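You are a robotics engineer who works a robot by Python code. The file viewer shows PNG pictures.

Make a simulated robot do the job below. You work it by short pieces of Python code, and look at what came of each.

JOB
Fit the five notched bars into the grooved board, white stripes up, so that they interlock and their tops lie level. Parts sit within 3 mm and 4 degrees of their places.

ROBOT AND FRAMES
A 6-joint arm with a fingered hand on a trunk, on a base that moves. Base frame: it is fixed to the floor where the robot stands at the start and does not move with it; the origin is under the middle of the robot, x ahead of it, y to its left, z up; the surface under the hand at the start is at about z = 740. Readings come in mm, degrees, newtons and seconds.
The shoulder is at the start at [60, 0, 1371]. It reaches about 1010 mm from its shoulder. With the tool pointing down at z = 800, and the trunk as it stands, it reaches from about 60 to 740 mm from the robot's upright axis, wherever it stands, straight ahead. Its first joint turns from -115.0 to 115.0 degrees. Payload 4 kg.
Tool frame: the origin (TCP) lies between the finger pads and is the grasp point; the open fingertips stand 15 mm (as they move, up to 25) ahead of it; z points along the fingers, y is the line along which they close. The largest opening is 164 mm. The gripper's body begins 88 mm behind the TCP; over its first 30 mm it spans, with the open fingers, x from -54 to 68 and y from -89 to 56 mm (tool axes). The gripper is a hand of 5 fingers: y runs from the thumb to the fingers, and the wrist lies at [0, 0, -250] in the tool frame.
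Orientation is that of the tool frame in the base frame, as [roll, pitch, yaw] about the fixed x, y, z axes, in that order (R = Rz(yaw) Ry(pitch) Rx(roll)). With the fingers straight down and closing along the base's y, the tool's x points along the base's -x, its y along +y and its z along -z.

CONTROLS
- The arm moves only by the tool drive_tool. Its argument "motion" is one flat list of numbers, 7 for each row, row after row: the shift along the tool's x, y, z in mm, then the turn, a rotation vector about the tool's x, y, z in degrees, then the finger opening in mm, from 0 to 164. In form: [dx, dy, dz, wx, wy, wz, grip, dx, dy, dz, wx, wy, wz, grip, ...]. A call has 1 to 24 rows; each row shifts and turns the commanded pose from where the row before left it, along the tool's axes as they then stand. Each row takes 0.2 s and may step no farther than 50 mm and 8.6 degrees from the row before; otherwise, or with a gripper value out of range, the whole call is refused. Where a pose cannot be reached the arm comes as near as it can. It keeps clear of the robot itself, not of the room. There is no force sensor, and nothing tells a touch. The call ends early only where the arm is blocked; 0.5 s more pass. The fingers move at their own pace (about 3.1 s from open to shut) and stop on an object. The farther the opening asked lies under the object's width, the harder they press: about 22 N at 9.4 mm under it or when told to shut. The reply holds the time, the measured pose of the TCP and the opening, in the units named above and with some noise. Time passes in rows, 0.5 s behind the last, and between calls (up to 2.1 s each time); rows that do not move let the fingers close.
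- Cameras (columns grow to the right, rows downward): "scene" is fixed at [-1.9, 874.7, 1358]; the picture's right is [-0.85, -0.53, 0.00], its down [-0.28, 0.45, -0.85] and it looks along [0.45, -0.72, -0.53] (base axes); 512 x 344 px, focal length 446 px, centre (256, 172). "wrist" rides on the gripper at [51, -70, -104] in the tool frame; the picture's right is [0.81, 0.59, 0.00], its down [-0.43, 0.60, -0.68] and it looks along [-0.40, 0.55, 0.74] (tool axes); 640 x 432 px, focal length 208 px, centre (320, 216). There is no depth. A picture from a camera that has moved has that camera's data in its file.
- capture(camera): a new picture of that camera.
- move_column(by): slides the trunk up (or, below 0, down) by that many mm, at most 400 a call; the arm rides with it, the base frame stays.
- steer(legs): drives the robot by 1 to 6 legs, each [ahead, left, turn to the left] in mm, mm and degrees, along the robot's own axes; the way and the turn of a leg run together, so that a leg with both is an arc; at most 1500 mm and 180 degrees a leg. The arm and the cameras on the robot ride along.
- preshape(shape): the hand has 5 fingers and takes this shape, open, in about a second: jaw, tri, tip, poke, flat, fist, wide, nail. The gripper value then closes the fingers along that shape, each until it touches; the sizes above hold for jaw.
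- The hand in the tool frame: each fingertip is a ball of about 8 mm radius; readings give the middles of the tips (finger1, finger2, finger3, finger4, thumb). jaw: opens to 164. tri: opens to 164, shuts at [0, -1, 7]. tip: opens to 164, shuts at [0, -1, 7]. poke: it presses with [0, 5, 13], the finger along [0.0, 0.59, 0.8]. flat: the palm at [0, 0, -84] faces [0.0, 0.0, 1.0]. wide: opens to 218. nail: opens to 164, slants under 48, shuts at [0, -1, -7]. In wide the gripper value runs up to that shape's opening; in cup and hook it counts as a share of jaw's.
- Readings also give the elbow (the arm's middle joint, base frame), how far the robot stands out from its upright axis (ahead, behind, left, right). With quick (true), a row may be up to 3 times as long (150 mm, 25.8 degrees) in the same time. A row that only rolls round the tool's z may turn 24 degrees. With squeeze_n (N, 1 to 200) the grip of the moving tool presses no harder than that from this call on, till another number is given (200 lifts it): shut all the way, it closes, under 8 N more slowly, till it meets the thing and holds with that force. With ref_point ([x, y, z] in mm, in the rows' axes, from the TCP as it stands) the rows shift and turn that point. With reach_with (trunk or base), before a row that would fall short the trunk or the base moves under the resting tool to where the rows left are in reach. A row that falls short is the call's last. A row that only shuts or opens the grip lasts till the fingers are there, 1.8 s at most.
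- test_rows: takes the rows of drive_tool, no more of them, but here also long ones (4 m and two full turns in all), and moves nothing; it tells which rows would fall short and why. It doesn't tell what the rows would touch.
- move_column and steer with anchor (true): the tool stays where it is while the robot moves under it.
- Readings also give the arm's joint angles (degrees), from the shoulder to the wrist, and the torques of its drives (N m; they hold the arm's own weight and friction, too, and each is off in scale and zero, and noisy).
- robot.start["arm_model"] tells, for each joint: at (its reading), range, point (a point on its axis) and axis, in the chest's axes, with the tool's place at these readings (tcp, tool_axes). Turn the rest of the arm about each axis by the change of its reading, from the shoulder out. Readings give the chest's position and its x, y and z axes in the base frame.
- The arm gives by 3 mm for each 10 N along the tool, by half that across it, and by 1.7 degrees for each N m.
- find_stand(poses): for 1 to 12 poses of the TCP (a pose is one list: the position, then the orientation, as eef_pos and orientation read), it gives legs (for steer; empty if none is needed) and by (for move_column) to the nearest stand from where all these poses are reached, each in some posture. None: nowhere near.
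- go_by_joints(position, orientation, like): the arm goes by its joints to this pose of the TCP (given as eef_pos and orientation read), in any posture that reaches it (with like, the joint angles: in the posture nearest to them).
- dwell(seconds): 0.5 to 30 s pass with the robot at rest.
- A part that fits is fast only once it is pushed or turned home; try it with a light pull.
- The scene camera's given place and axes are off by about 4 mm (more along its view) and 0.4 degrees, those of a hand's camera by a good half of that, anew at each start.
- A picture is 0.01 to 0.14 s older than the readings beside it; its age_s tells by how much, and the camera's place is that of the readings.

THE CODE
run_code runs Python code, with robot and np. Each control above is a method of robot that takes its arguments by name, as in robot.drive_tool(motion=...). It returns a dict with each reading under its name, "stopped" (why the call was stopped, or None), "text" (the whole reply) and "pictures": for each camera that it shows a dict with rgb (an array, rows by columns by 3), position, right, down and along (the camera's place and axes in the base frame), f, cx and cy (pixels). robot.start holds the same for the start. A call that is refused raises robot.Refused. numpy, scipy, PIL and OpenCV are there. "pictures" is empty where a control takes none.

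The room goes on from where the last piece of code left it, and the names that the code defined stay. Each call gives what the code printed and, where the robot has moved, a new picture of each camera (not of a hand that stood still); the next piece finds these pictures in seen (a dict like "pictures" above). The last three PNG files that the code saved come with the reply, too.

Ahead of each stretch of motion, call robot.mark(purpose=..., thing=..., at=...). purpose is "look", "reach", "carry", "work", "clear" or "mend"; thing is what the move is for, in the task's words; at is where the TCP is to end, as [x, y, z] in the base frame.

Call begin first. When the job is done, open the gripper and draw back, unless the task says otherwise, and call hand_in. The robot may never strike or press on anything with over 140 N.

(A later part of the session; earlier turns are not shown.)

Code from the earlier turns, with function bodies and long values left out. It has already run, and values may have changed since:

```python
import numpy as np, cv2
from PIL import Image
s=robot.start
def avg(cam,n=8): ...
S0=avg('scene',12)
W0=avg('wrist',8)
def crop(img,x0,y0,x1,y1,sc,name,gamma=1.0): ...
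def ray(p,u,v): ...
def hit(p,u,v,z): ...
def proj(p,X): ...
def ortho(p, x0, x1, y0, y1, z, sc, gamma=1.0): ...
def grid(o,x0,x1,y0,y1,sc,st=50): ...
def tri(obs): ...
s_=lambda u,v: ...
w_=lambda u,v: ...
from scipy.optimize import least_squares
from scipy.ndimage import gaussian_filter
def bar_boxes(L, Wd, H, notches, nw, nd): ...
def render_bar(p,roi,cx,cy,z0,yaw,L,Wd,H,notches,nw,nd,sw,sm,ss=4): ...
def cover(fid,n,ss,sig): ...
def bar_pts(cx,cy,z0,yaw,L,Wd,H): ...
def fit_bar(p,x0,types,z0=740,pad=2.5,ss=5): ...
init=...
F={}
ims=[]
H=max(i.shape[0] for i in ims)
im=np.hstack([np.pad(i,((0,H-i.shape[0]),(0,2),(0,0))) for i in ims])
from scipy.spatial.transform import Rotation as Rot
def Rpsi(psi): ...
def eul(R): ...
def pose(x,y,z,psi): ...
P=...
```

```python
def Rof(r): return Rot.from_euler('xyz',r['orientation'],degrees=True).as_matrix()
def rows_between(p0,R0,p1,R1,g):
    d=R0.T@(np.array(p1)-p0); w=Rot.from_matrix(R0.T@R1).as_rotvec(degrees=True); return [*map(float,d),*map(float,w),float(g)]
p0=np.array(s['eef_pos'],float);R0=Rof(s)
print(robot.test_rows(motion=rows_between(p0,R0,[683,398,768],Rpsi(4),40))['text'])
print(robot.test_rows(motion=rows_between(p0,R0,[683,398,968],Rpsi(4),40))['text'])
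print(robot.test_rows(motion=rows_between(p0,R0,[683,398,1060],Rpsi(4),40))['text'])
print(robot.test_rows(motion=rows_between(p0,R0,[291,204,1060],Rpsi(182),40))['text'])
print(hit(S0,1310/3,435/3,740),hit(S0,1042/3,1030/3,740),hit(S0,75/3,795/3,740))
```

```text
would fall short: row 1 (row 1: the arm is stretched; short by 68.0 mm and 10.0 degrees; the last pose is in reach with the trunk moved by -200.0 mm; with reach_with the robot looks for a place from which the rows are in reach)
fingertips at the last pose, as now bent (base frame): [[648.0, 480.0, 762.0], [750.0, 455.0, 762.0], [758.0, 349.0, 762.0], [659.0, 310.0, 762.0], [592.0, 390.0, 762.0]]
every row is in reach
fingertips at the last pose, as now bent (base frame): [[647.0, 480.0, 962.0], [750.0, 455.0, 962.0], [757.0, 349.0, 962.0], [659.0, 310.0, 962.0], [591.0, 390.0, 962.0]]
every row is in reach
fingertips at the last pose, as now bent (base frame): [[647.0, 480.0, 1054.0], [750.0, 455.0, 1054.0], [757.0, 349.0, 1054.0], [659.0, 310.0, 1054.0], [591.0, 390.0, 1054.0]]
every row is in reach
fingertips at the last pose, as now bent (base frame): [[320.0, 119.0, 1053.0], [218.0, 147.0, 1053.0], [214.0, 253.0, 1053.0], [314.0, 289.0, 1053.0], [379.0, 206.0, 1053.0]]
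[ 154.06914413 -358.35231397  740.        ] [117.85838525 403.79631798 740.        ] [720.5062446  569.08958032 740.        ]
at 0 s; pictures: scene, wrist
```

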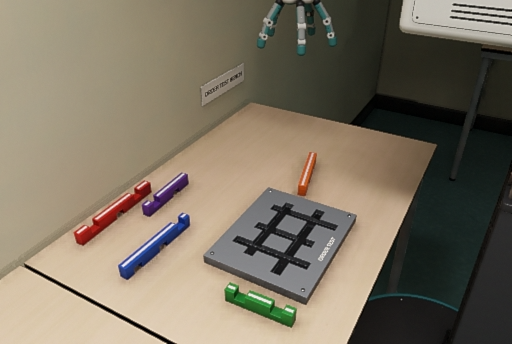

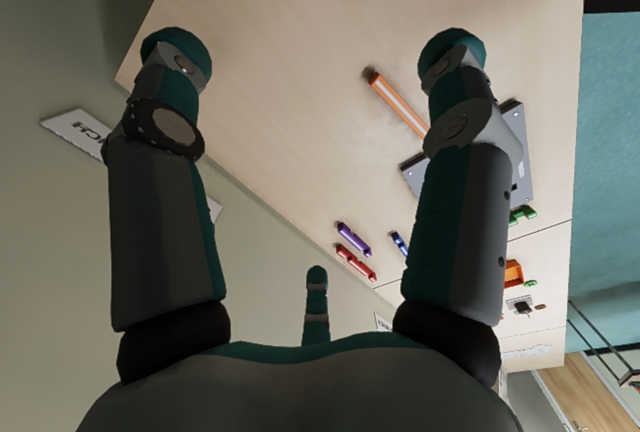

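```python
robot.mark(purpose='reach',thing='green notched bar',at=[273,421,768])
r=robot.preshape(shape='tri'); print(r['text'])
r=robot.move_column(by=-200); print(r['text'])
last=r
```

```text
time_s: 0.9
eef_pos: [495.5, -115.1, 1050.8]
orientation: [-180.0, -0.1, -180.0]
gripper_width: 164.1
shape: tri
fingertips: [[112.1, -35.9, -10.2], [53.3, 73.4, 6.7], [-53.2, 72.3, 6.6], [-111.4, -35.1, -10.3], [0.7, -90.1, 7.0]]
joint angles: [15.0, 33.7, 0.0, 118.9, -0.1, 27.4, -105.0]
joint torques: [0.22, -14.89, 0.28, -8.5, 0.07, -0.07, -0.03]
elbow: [279.3, -60.2, 1641.8]
trunk travel left (down, up): [-899.0, 91.0]
robot x, y, heading: [-1.3, 1.1, 0.1]
stands out: [620.0, 308.0, 308.0, 308.0]
chest position: [1.8, 0.0, 1370.3]
chest axes: [[1.0, 0.0, -0.0014], [0.0, 1.0, -0.0004], [0.0014, 0.0004, 1.0]]
time_s: 3.9
eef_pos: [493.2, -115.6, 850.8]
orientation: [-180.0, -0.1, -180.0]
gripper_width: 164.0
shape: tri
fingertips: [[112.6, -37.5, -10.9], [53.3, 73.4, 6.7], [-53.2, 72.3, 6.6], [-112.8, -37.2, -11.0], [0.7, -90.1, 7.0]]
joint angles: [15.0, 33.9, 0.0, 119.0, -0.1, 27.2, -105.0]
joint torques: [0.39, -14.47, 0.4, -8.66, 0.01, -0.16, -0.04]
elbow: [281.8, -59.3, 1443.0]
trunk travel left (down, up): [-699.0, 291.0]
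robot x, y, heading: [-1.3, 1.1, 0.1]
stands out: [620.0, 308.0, 308.0, 308.0]
chest position: [2.5, 0.4, 1172.9]
chest axes: [[1.0, 0.0, -0.0015], [0.0, 1.0, -0.0003], [0.0015, 0.0003, 1.0]]
at 4 s; pictures: scene, wrist
```

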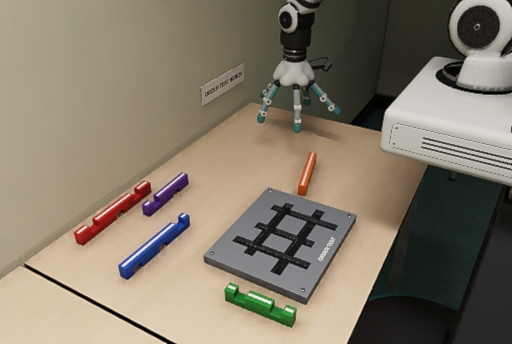

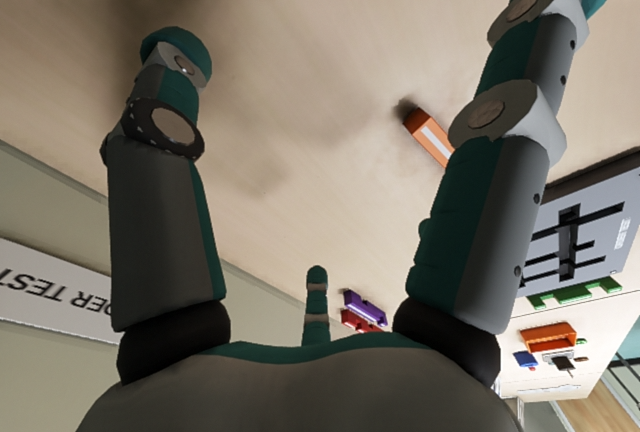

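```python
from scipy.interpolate import CubicSpline, PchipInterpolator
Wlog=[]; 
Wlog.append(dict(W0,tag='start',rd={k:s[k] for k in('eef_pos','orientation','fingertips','gripper_width')}))
def snap(tag,n=6):
    q=avg('wrist',n); q['tag']=tag; q['rd']={k:last[k] for k in('eef_pos','orientation','fingertips','gripper_width')}; Wlog.append(q); return q
W1=snap('low')
cmd=dict(p=np.array([493.3,-115.6,850.8]),psi=90.0,R=Rof(last),g=164.)
def plan(wps,g=None,vmax=42,wmax=8.2,nmin=2,ease=True):
    # wps: list of (x,y,z,psi); smooth curve from the commanded pose
    P=np.array([[*cmd['p'],cmd['psi']]]+[list(w) for w in wps],float)
    cost=lambda d:np.maximum(np.linalg.norm(d[:,:3],axis=1)/vmax,abs(d[:,3])/wmax)
    t=np.r_[0,np.cumsum(cost(np.diff(P,axis=0))+1e-6)]
    Q=PchipInterpolator(t,P)(np.linspace(0,t[-1],600)) if len(P)>2 else np.linspace(P[0],P[1],600)
    sarc=np.r_[0,np.cumsum(cost(np.diff(Q,axis=0))+1e-9)]
    n=nmin
    while True:
        v=np.ones(n)
        if ease and n>=3: v[0]=.55; v[-1]=.45
        if ease and n>=7: v[0]=.4; v[1]=.8; v[-2]=.7; v[-1]=.3
        if v.sum()>=sarc[-1]: break
        n+=1
    ss=np.cumsum(v)/v.sum()*sarc[-1]
    return np.stack([np.interp(ss,sarc,Q[:,i]) for i in range(4)],1)
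def to_rows(pts,g):
    p,R=cmd['p'].copy(),cmd['R'].copy(); rows=[]
    gs=np.broadcast_to(g,len(pts))
    for q,gg in zip(pts,gs):
        R1=Rpsi(q[3]); rows+=rows_between(p,R,q[:3],R1,gg); p,R=np.array(q[:3]),R1
    return rows
def psi_of(r):
    R=Rof(r); a=np.degrees(np.arctan2(R[1,1],R[0,1])); return a+360*np.round((cmd['psi']-a)/360)
def report(r):
    R=Rof(r)
    print('t',r['time_s'],'stopped',r['stopped'],'pos',r['eef_pos'],'err',(np.array(r['eef_pos'])-cmd['p']).round(1),'psi',round(psi_of(r),2),'z axis(deg)',np.degrees(R[:2,2]).round(2),'w',r['gripper_width'])
    print('  tips',r['fingertips'],'q',r['joint angles'],'tau',r['joint torques'])
def run(pts,g=None,**kw):
    global last
    g=cmd['g'] if g is None else g
    pts=np.array(pts,float); assert len(pts)<=24,len(pts)
    r=robot.drive_tool(motion=to_rows(pts,g),**kw); last=r
    cmd.update(p=pts[-1,:3].copy(),psi=pts[-1,3],R=Rpsi(pts[-1,3]),g=float(np.ravel(g)[-1]))
    report(r)
    if r['stopped']: print(r['text'])
    return r
def go(wps,g=None,vmax=42,wmax=8.2,nmin=2,**kw): return run(plan(wps,vmax=vmax,wmax=wmax,nmin=nmin),g,**kw)
robot.mark(purpose='reach',thing='green notched bar',at=[273,421,769])
r=go([(380,10,850,91),(295,165,850,92.5)],g=44)
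W2=snap('overboard'); crop(W2['rgb'],0,0,640,432,2,'a.png',0.8)
```

```text
t 6.9 stopped None pos [327.4, 104.6, 849.2] err [ 32.4 -60.4  -0.8] psi 91.9 z axis(deg) [-0.19 -0.21] w 43.8
  tips [[112.6, -37.5, -10.9], [16.3, 22.8, 5.9], [-15.6, 21.7, 6.2], [-112.8, -37.2, -11.0], [0.0, -29.5, 6.1]] q [-21.1, 21.3, 0.0, 146.8, -0.3, 12.2, -70.5] tau [0.22, -9.58, 0.11, -5.02, 0.04, 0.01, 0.0]
at 7 s; pictures: scene, wrist, a.png
```

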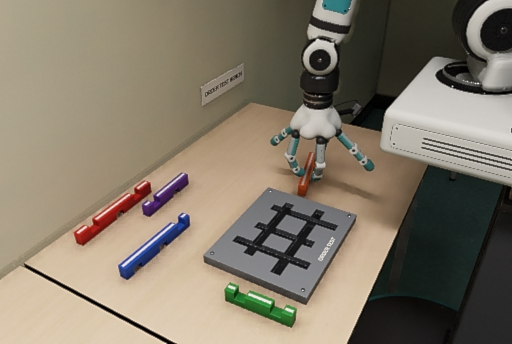

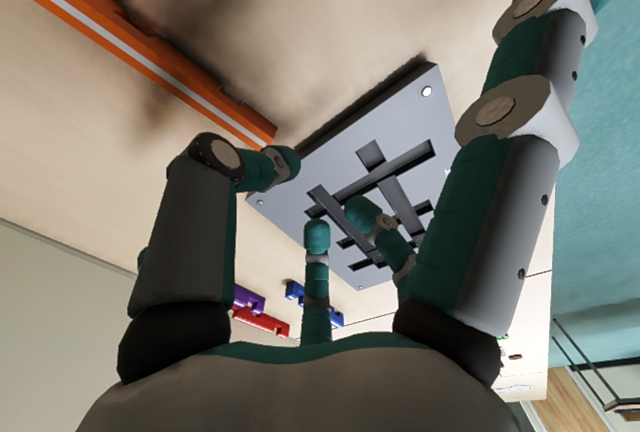

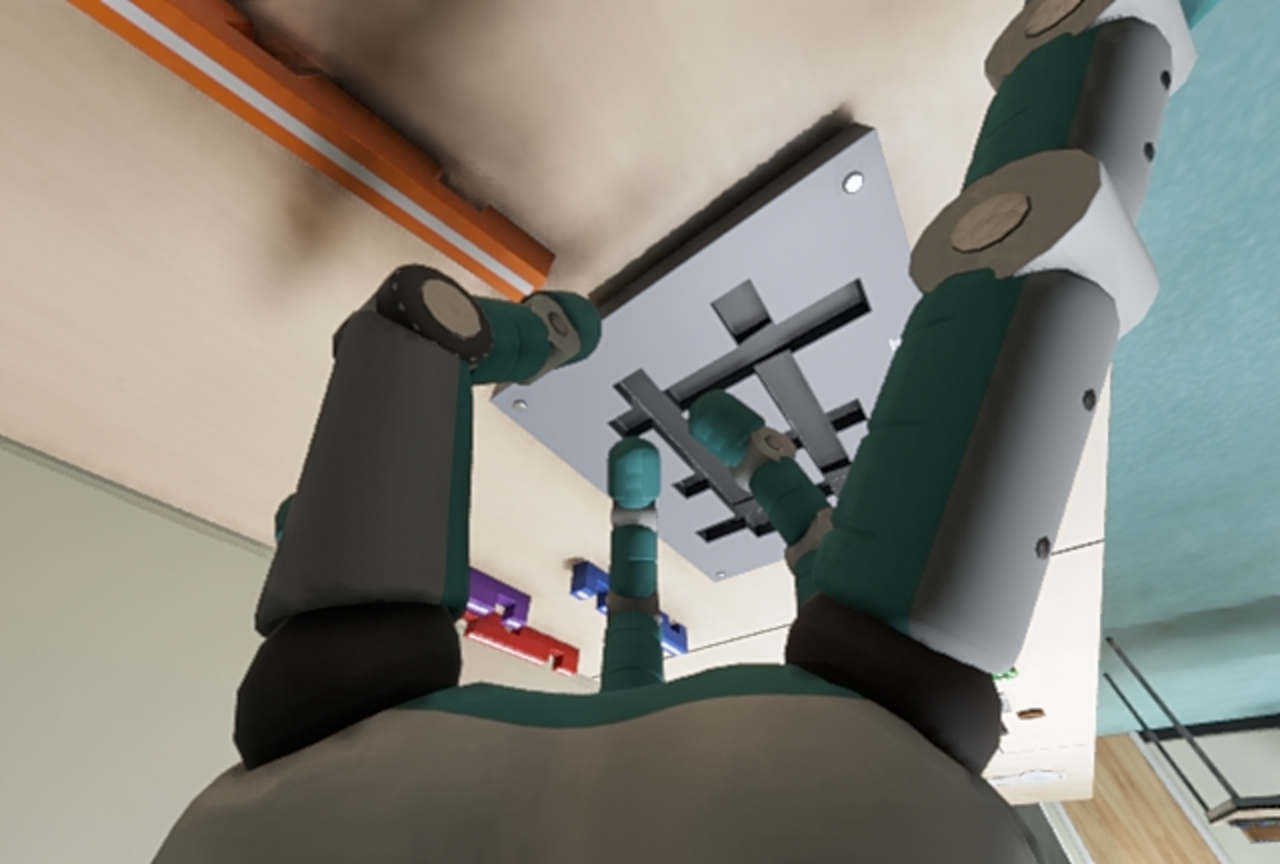

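```python
print(last['text'])
crop(W2['rgb'],280,110,460,300,6,'a.png',0.7)
o=ortho(W2,200,460,90,410,760,4,0.7); Image.fromarray(grid(o,200,460,90,410,4,20)).save('b.png')
crop(W2['rgb'],20,0,300,170,5,'c.png',0.7)
```

```text
time_s: 6.9
eef_pos: [327.4, 104.6, 849.2]
orientation: [-179.8, -0.2, -178.1]
gripper_width: 43.8
shape: tri
fingertips: [[112.6, -37.5, -10.9], [16.3, 22.8, 5.9], [-15.6, 21.7, 6.2], [-112.8, -37.2, -11.0], [0.0, -29.5, 6.1]]
joint angles: [-21.1, 21.3, 0.0, 146.8, -0.3, 12.2, -70.5]
joint torques: [0.22, -9.58, 0.11, -5.02, 0.04, 0.01, 0.0]
elbow: [213.3, 57.7, 1486.8]
out of reach, approached as far as the arm can: row 9 (row 9: joint 3 at its end (1 is at the shoulder); short by 28.0 mm and 0.0 degrees)
joints allow a turn about the tool's z of: [240.0, -100.0]
trunk travel left (down, up): [-699.0, 291.0]
robot x, y, heading: [-1.3, 1.1, 0.1]
stands out: [454.0, 308.0, 308.0, 308.0]
chest position: [1.4, 0.4, 1171.8]
chest axes: [[1.0, 0.0, -0.0008], [0.0, 1.0, -0.0013], [0.0008, 0.0013, 1.0]]
at 7 s; pictures: a.png, b.png, c.png
```

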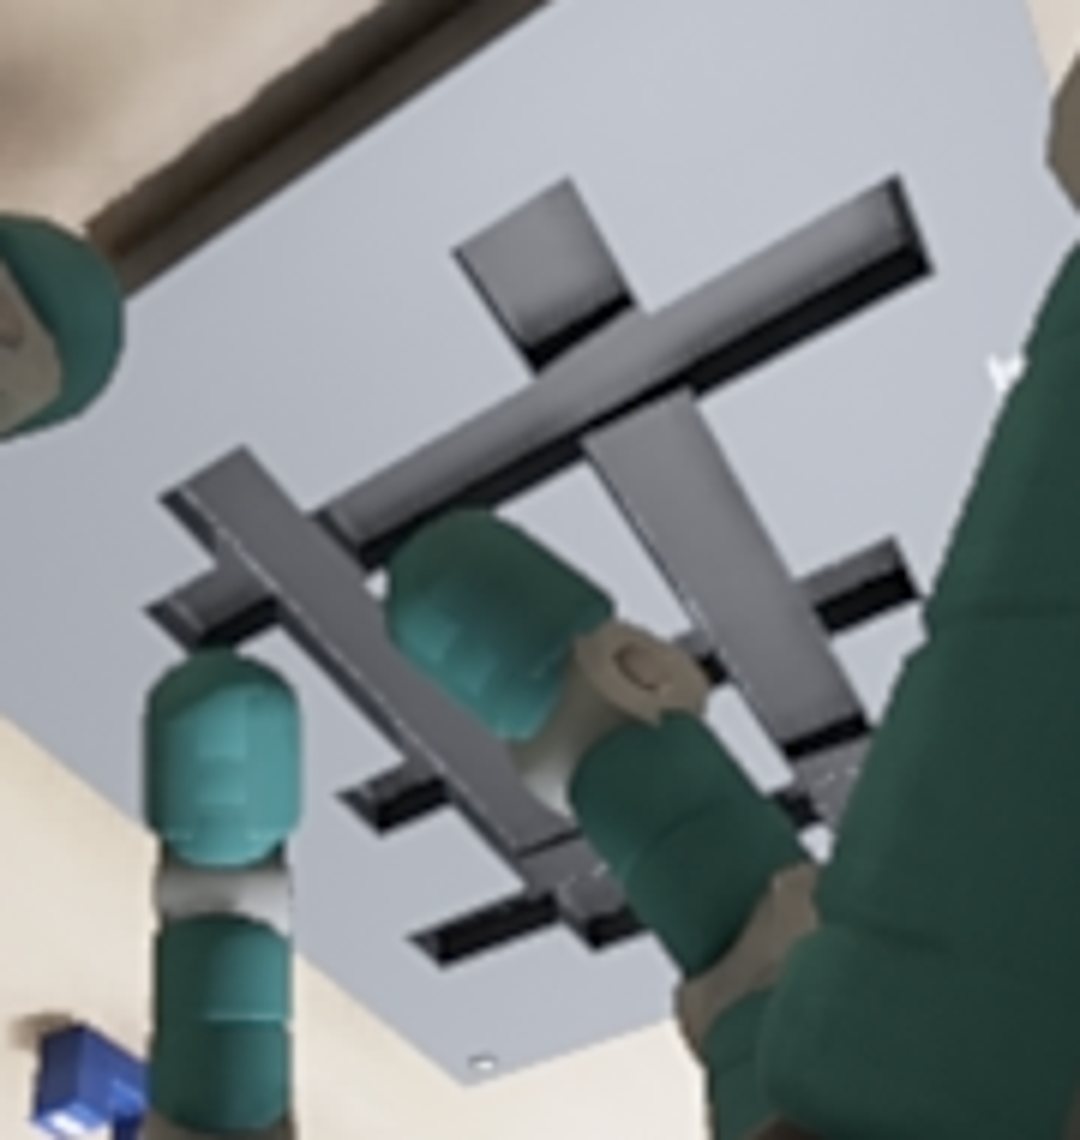

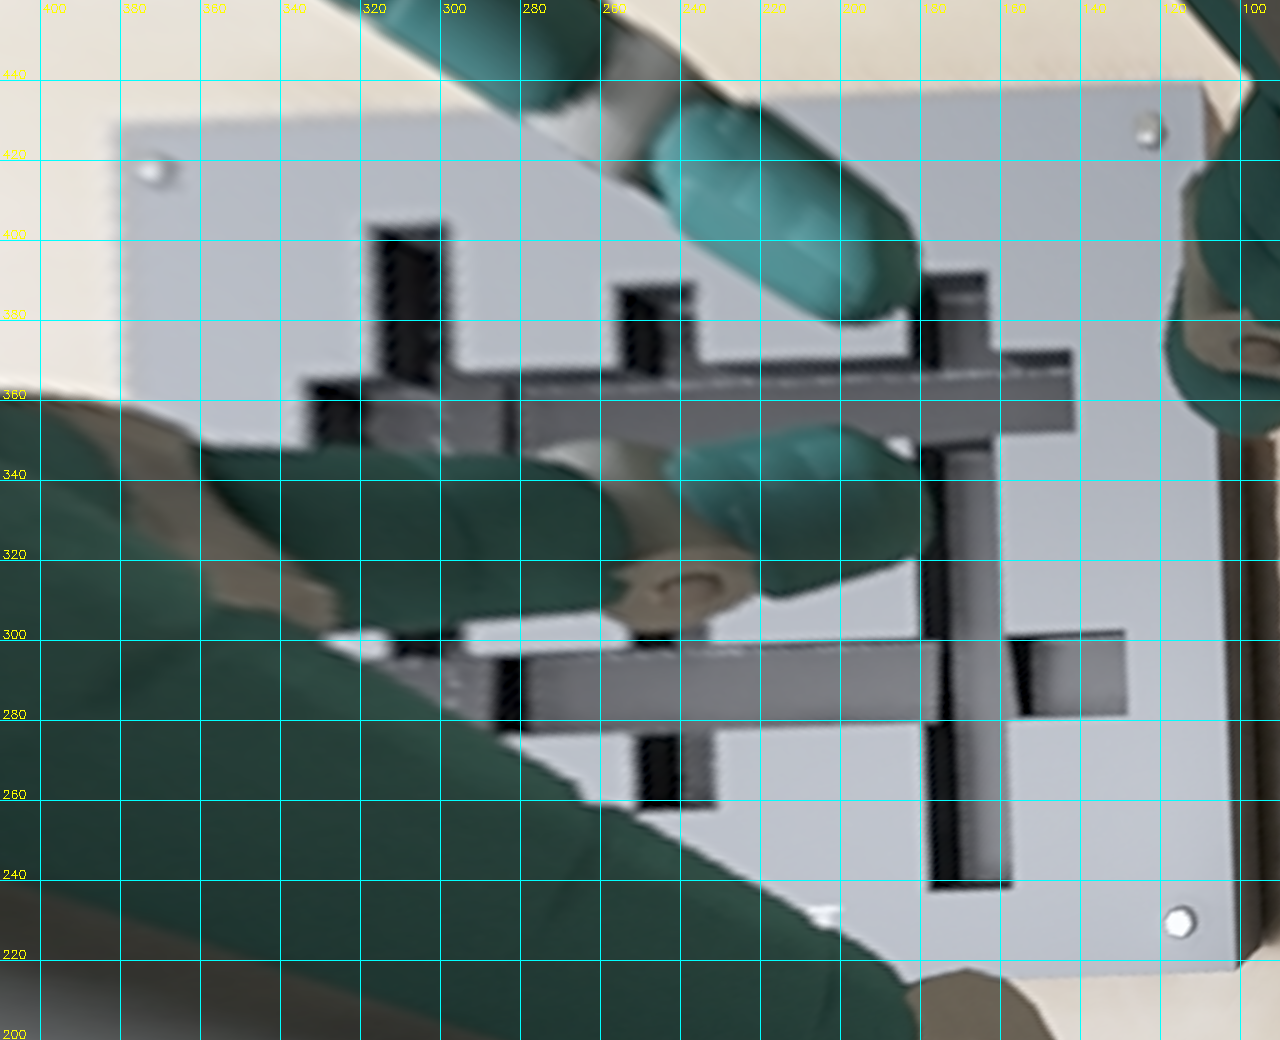

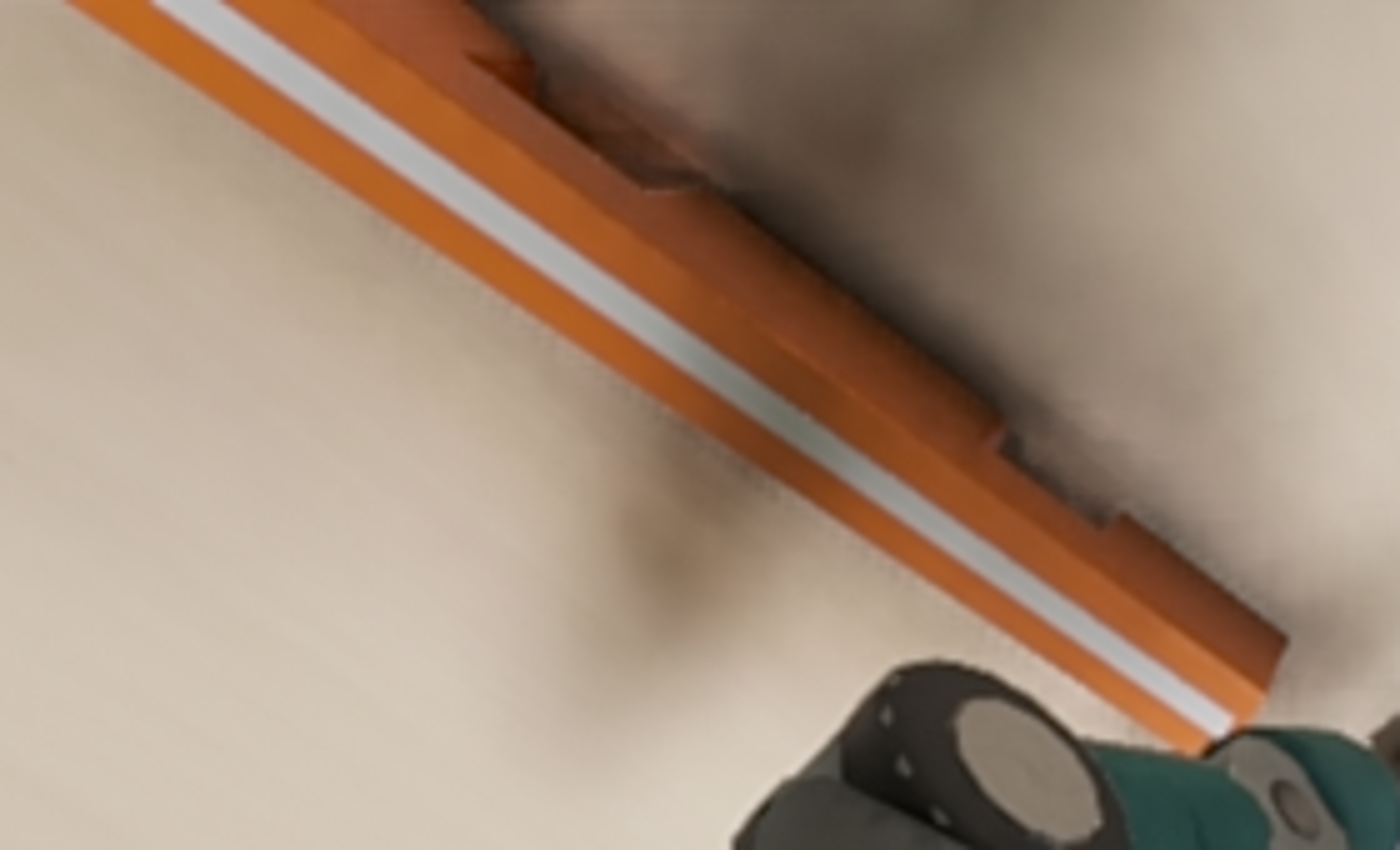

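```python
def resync():
    cmd.update(p=np.array(last['eef_pos'],float),psi=psi_of(last),R=Rof(last))
resync()
r=go([(312,205,825,92.5)])
W3=snap('overboard2'); crop(W3['rgb'],220,20,500,300,4,'a.png',0.7)
o=ortho(W3,200,460,90,410,760,4,0.7); Image.fromarray(grid(o,200,460,90,410,4,20)).save('b.png')
```

```text
t 8.2 stopped None pos [311.0, 203.4, 826.9] err [-1.  -1.6  1.9] psi 92.4 z axis(deg) [-0.   0.1] w 44.4
  tips [[113.1, -36.1, -11.7], [18.1, 23.8, 6.2], [-17.8, 23.6, 6.0], [-113.4, -36.3, -11.1], [0.0, -30.1, 6.9]] q [-38.8, 28.0, 0.0, 140.3, 0.7, 11.5, -54.2] tau [0.52, -11.73, 0.21, -4.4, 0.0, -0.15, -0.01]
at 8 s; pictures: scene, wrist, a.png, b.png
```

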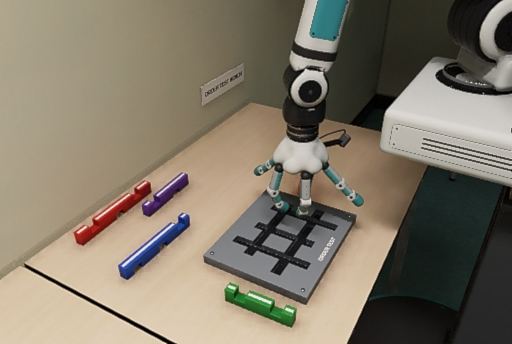

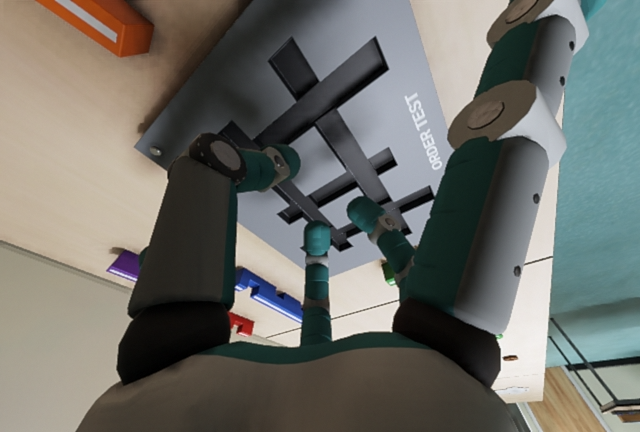

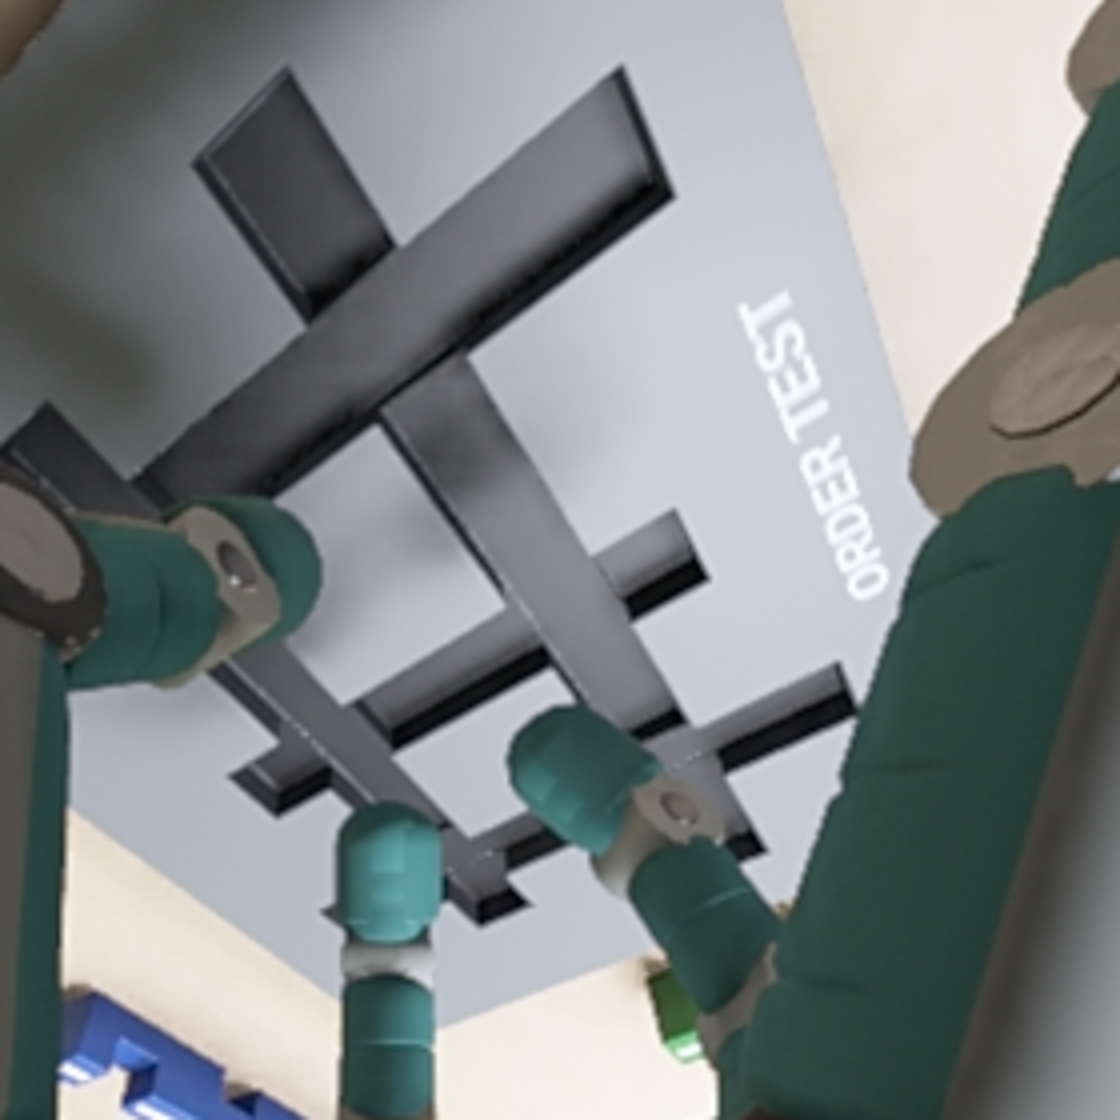

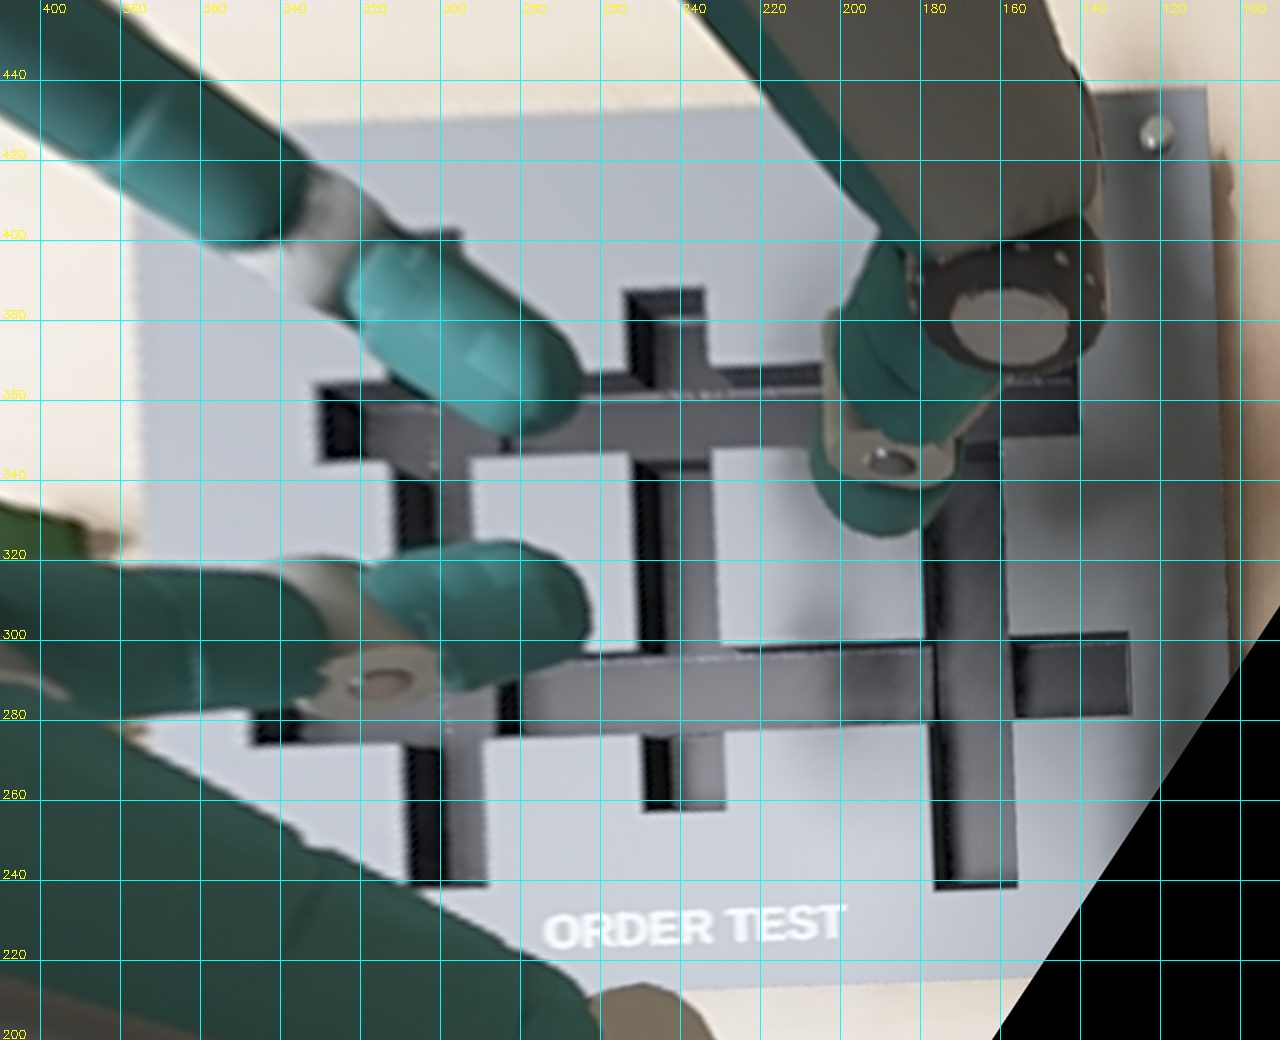

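```python
crop(W3['rgb'],270,130,445,260,8,'a.png',0.6)
crop(W3['rgb'],255,25,400,160,8,'b.png',0.5)
```

```text
at 8 s; pictures: a.png, b.png
```

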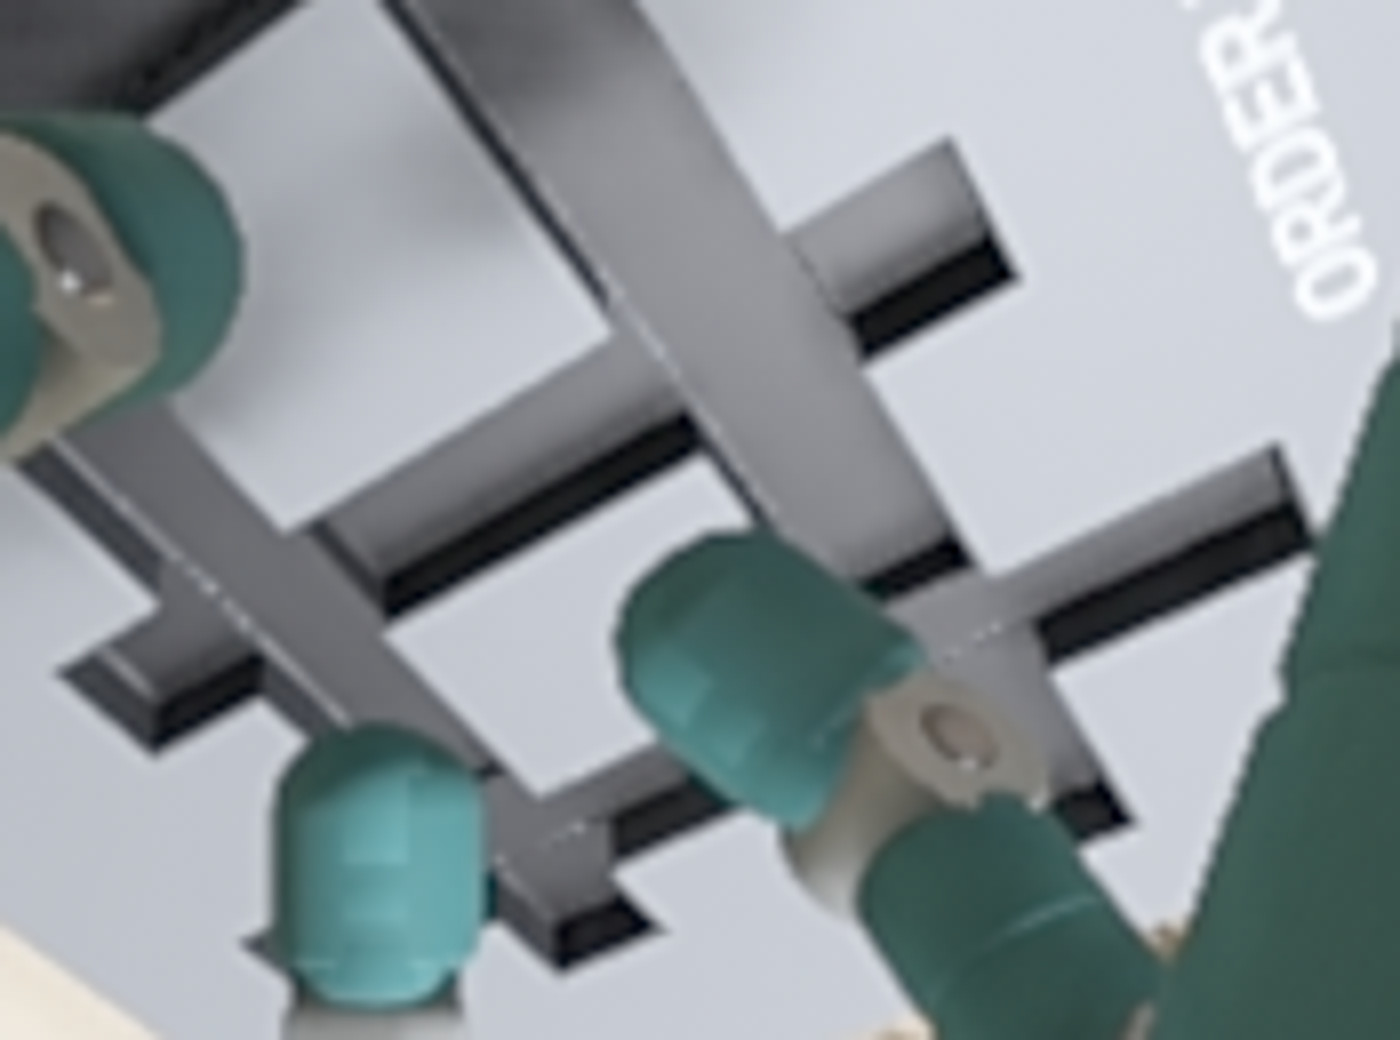

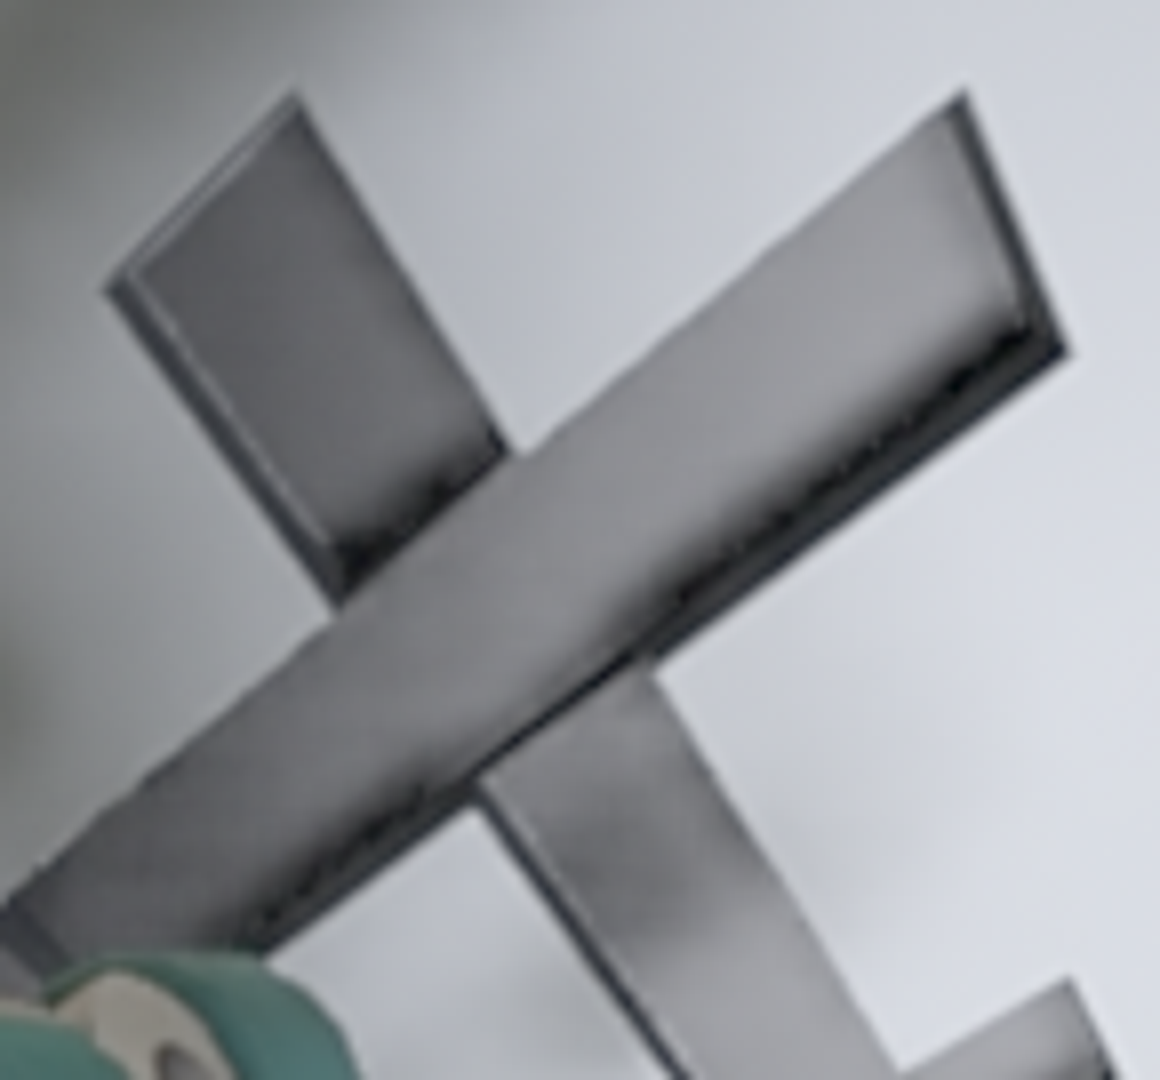

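```python
from scipy.ndimage import map_coordinates
for q in Wlog:
    R=Rof(q['rd']); print(q['tag'],(R.T@(q['position']-q['rd']['eef_pos'])).round(2),(R.T@q['along']).round(4),(R.T@q['right']).round(4))
def camfix(p,*ds):
    q=dict(p); C=np.stack([p['right'],p['down'],p['along']],1); U,_,Vt=np.linalg.svd(C); C=U@Vt; pos=np.array(p['position'],float)
    for d in ds:
        pos=pos+C@d[:3]; C=C@Rot.from_rotvec(d[3:6],degrees=True).as_matrix()
    q.update(position=pos,right=C[:,0],down=C[:,1],along=C[:,2]); return q
# board parameters
BN=['cx','cy','z','yaw','ha','hb','gw','a1','b1l','b1h','a2','b2l','b2h','c1','c1l','c1h','c2','c2l','c2h','c3','c3l','c3h']
B=dict(cx=323.5,cy=240,z=760,yaw=2.4,ha=110,hb=136,gw=20,a1=-35.5,b1l=-110,b1h=110,a2=35,b2l=-100,b2h=90,c1=61,c1l=-82,c1h=81,c2=2,c2l=-64,c2h=65,c3=-71,c3l=-87,c3h=66)
def bworld(B,P):
    c,s_=np.cos(np.radians(B['yaw'])),np.sin(np.radians(B['yaw'])); P=np.asarray(P,float)
    return np.stack([B['cx']+c*P[...,0]-s_*P[...,1],B['cy']+s_*P[...,0]+c*P[...,1],B['z']+(P[...,2] if P.shape[-1]>2 else 0*P[...,0])],-1)
def bedges(B):
    # (p0,p1,normal pointing to the board's top face, kind)
    h=B['gw']/2; E=[]
    ha,hb=B['ha'],B['hb']
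    E+=[((-ha,-hb),(-ha,hb),(1,0),'o'),((ha,-hb),(ha,hb),(-1,0),'o'),((-ha,-hb),(ha,-hb),(0,1),'o'),((-ha,hb),(ha,hb),(0,-1),'o')]
    cs=[B['c3'],B['c2'],B['c1']]; As=[B['a1'],B['a2']]
    for a,l,u in((B['a1'],B['b1l'],B['b1h']),(B['a2'],B['b2l'],B['b2h'])):
        seg=[l]+[v for c in cs for v in(c-h,c+h)]+[u]
        for i in range(0,8,2):
            for sg in(-1,1): E.append(((a+sg*h,seg[i]),(a+sg*h,seg[i+1]),(sg,0),'g'))
        E+=[((a-h,l),(a+h,l),(0,-1),'g'),((a-h,u),(a+h,u),(0,1),'g')]
    for n in('c1','c2','c3'):
        b,l,u=B[n],B[n+'l'],B[n+'h']; seg=[l]+[v for c in As for v in(c-h,c+h)]+[u]
        for i in range(0,6,2):
            for sg in(-1,1): E.append(((seg[i],b+sg*h),(seg[i+1],b+sg*h),(0,sg),'g'))
        E+=[((l,b-h),(l,b+h),(-1,0),'g'),((u,b-h),(u,b+h),(1,0),'g')]
    return E
def polymask(polys,dil=3):
    m=np.zeros((432,640),np.uint8)
    for P in polys: cv2.fillPoly(m,[np.array(P,np.int32)],1)
    return cv2.dilate(m,np.ones((2*dil+1,2*dil+1),np.uint8))>0
palm=[(70,432),(118,382),(120,335),(230,305),(232,340),(395,330),(398,300),(500,330),(502,390),(530,432)]
f1=[(398,305),(408,280),(420,225),(452,158),(447,135),(465,105),(480,88),(492,45),(487,28),(505,0),(608,0),(588,25),(585,42),(570,115),(566,150),(550,170),(540,220),(508,335)]
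th44=[(128,315),(135,255),(166,170),(188,152),(195,135),(210,131),(240,148),(262,148),(285,143),(300,155),(300,170),(288,182),(262,192),(237,194),(235,305)]
f23_44=[[(301,345),(304,230),(316,218),(330,228),(331,345)],[(345,205),(358,194),(378,203),(398,222),(416,250),(410,300),(398,300),(392,275),(365,238),(350,222)]]
M44=polymask([palm,f1,th44]+f23_44)
W2['mask']=M44; W3['mask']=M44
th164=[(112,332),(100,150),(122,120),(140,45),(165,26),(210,48),(212,80),(200,120),(205,160),(230,310)]
f2_164=[(302,345),(305,268),(328,268),(331,345)]
f1jaw=[(398,305),(422,165),(420,60),(445,27),(480,35),(495,90),(525,130),(525,170),(505,335)]
W0m=Wlog[0]; W0m['mask']=polymask([palm,f1jaw,th164,f2_164]); W1['mask']=polymask([palm,f1,th164,f2_164,[(410,270),(418,215),(440,215),(440,270)]])
S0['mask']=np.zeros(S0['rgb'].shape[:2],bool)
def find_edges(p,uv,nrm,R,chan,pol,thr=6):
    # uv (n,2) px, nrm (n,2) unit; returns offset along the normal and strength
    t=np.arange(-R-1.5,R+1.51,0.25); tg=np.stack([-nrm[:,1],nrm[:,0]],1); prof=0
    for k in(-.7,0,.7):
        Pp=uv[:,None]+nrm[:,None]*t[None,:,None]+k*tg[:,None]
        prof=prof+map_coordinates(chan,[Pp[...,1]-.5,Pp[...,0]-.5],order=1,mode='nearest')/3
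    g=(prof[:,4:]-prof[:,:-4]); tt=t[2:-2]; g=g*pol if pol else abs(g)
    ok=abs(tt)<=R; i=np.where(ok,g*np.exp(-.5*(tt/(R*1.2))**2),-1e9).argmax(1); off=np.zeros(len(uv)); st=np.zeros(len(uv))
    for j,ii in enumerate(i):
        a,b=max(ii-4,0),min(ii+5,len(tt)); w=np.clip(g[j,a:b]-.4*g[j,ii],0,None); st[j]=g[j,ii]
        off[j]=(w*tt[a:b]).sum()/max(w.sum(),1e-9)
    return off,st
def visible(p,uv,mg=3):
    h,w=p['mask'].shape; ok=(uv[:,0]>mg)&(uv[:,0]<w-mg)&(uv[:,1]>mg)&(uv[:,1]<h-mg)
    ok[ok]&=~p['mask'][uv[ok,1].astype(int),uv[ok,0].astype(int)]; return ok
def board_obs(p,pc,B,R,occl=None):
    gray=p['rgb'].mean(2); rb=(p['rgb'][...,2]-p['rgb'][...,0]); out=[]
    for ei,(a,b,n,kind) in enumerate(bedges(B)):
        a,b,n=np.array(a,float),np.array(b,float),np.array(n,float); A,Bq=bworld(B,a),bworld(B,b)
        if min((A-pc['position'])@pc['along'],(Bq-pc['position'])@pc['along'])<15: continue
        lpx=np.linalg.norm(proj(pc,A)-proj(pc,Bq))
        if lpx<5: continue
        k=int(min(max(lpx/3,1),30)); mg=min(2.2/lpx,.5); f=np.linspace(mg,1-mg,k) if k>1 else np.array([.5])
        Pl=a+(b-a)*f[:,None]; Pw=bworld(B,Pl); uv=proj(pc,Pw); d=proj(pc,Bq)-proj(pc,A); d/=np.linalg.norm(d); nr=np.array([-d[1],d[0]])
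        if (proj(pc,bworld(B,Pl[0]+n))-uv[0])@nr<0: nr=-nr
        ok=visible(p,uv)
        if occl is not None: ok&=~occl(pc,Pw)
        if not ok.any(): continue
        f,uv=f[ok],uv[ok]; N=np.tile(nr,(len(uv),1))
        if kind=='g': off,st=find_edges(p,uv,N,R,gray,1); good=st>12
        else:
            nw_=bworld(B,a+n)-A; sidevis=(pc['position']-A)@nw_<0
            if sidevis: off,st=find_edges(p,uv,N,R,gray,1); good=st>10
            else: off,st=find_edges(p,uv,N,R,gray,-1); good=st>10
        for ff,u,o,gd in zip(f,uv,off,good):
            if gd: out.append((ei,ff,*(u+o*nr),*nr,1. if kind=='g' else .6))
    return np.array(out)
def board_res(pc,B,ob,E=None):
    E=np.array([[*e[0],*e[1]] for e in bedges(B)]) if E is None else E
    e=E[ob[:,0].astype(int)]; P=e[:,:2]+(e[:,2:]-e[:,:2])*ob[:,1:2]
    return ((proj(pc,bworld(B,P))-ob[:,2:4])*ob[:,4:6]).sum(1)*ob[:,6]
dW=np.zeros(6); dS=np.zeros(6)
def bundle(pics,Rs=(4,3,2,1.5),verbose=True):
    global B,dW,dS
    for p in pics: p.setdefault('eps',np.zeros(6))
    for R in Rs:
        obs=[board_obs(p,camfix(p,dW,p['eps']),B,R,p.get('occl')) for p in pics]; obS=board_obs(S0,camfix(S0,dS),B,min(R,2.5))
        nb=len(BN)
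        def unp(x): return dict(zip(BN,x[:nb])),x[nb:nb+6],x[nb+6:nb+12],x[nb+12:].reshape(-1,6)
        def res(x):
            b,w,s_,ep=unp(x); E=np.array([[*e[0],*e[1]] for e in bedges(b)])
            r=[board_res(camfix(p,w,e),b,o,E)/.5 for p,o,e in zip(pics,obs,ep) if len(o)]+[board_res(camfix(S0,s_),b,obS,E)/.6]
            r=np.concatenate(r); r=np.sign(r)*np.sqrt(2*(np.sqrt(1+r*r)-1))
            return np.concatenate([r,w/[1.5,1.5,2,.2,.2,.2],s_/[3,3,5,.3,.3,.3],(ep/[.3,.3,.3,.06,.06,.06]).ravel()])
        x=np.r_[[B[k] for k in BN],dW,dS,np.ravel([p['eps'] for p in pics])]
        so=least_squares(res,x,diff_step=None,x_scale=1.0,max_nfev=15); B,dW,dS,ep=unp(so.x)
        for p,e in zip(pics,ep): p['eps']=e
    if verbose:
        sd=np.sqrt(np.diag(np.linalg.inv(so.jac.T@so.jac)))
        print({k:round(float(v),2) for k,v in B.items()}); print('sd',sd[:4].round(2),'dW',dW.round(2),sd[nb:nb+6].round(2),'dS',dS.round(2))
        for p,o in zip(pics,obs): print(p['tag'],len(o),np.median(abs(board_res(camfix(p,dW,p['eps']),B,o))).round(2) if len(o) else None,p['eps'].round(2))
        print('scene',len(obS),np.median(abs(board_res(camfix(S0,dS),B,obS))).round(2))
def overlay(p,pc,segs,box,sc,name,gamma=.7):
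    x0,y0,x1,y1=box; a=(np.clip(p['rgb']/255,0,1)**gamma*255).astype(np.uint8)[y0:y1,x0:x1]
    im=cv2.resize(a,None,fx=sc,fy=sc,interpolation=cv2.INTER_CUBIC)
    for sg in segs:
        A,Bq=sg[0],sg[1]
        if min((A-pc['position'])@pc['along'],(Bq-pc['position'])@pc['along'])<10: continue
        u=((proj(pc,np.array([A,Bq]))-[x0,y0])*sc-.5)*16
        cv2.line(im,tuple(u[0].astype(int)),tuple(u[1].astype(int)),sg[2] if len(sg)>2 else (255,255,0),1,cv2.LINE_AA,4)
    Image.fromarray(im).save(name)
bsegs=lambda:[(bworld(B,e[0]),bworld(B,e[1])) for e in bedges(B)]
bundle([W0m,W1,W2,W3])
overlay(W3,camfix(W3,dW,W3['eps']),bsegs(),(120,0,480,300),4,'a.png')
overlay(S0,camfix(S0,dS),bsegs(),(195,180,365,310),7,'b.png')
```

```text
start [  51.08  -69.7  -105.11] [-0.3986  0.5481  0.7353] [8.089e-01 5.880e-01 2.000e-04]
low [  49.08  -69.6  -105.11] [-0.3979  0.5481  0.7357] [8.097e-01 5.868e-01 7.000e-04]
overboard [  50.02  -70.46 -105.28] [-0.3973  0.5495  0.7349] [ 8.099e-01  5.866e-01 -6.000e-04]
overboard2 [  49.94  -68.99 -103.22] [-0.3966  0.5472  0.7372] [ 8.093e-01  5.873e-01 -5.000e-04]
{'cx': 322.0, 'cy': 240.12, 'z': 761.22, 'yaw': 2.36, 'ha': 109.91, 'hb': 134.97, 'gw': 20.88, 'a1': -35.08, 'b1l': -110.59, 'b1h': 109.41, 'a2': 34.85, 'b2l': -100.26, 'b2h': 89.72, 'c1': 61.85, 'c1l': -82.36, 'c1h': 82.13, 'c2': 1.79, 'c2l': -65.31, 'c2h': 65.06, 'c3': -70.05, 'c3l': -87.44, 'c3h': 65.22}
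sd [1.54 1.59 1.7  0.09] dW [-0.13 -0.06  0.86 -0.05  0.26 -0.01] [1.42 1.43 1.79 0.06 0.07 0.07] dS [ 0.59 -1.47 -2.2  -0.06  0.13  0.18]
start 34 0.08 [ 0.03 -0.12  0.03  0.03 -0.   -0.03]
low 186 0.3 [-0.13 -0.1  -0.01 -0.01  0.02  0.02]
overboard 227 0.1 [ 0.05 -0.15  0.58  0.06 -0.01  0.  ]
overboard2 364 0.12 [ 0.05  0.36 -0.59 -0.08  0.02  0.01]
scene 288 0.11
at 8 s; pictures: a.png, b.png
```

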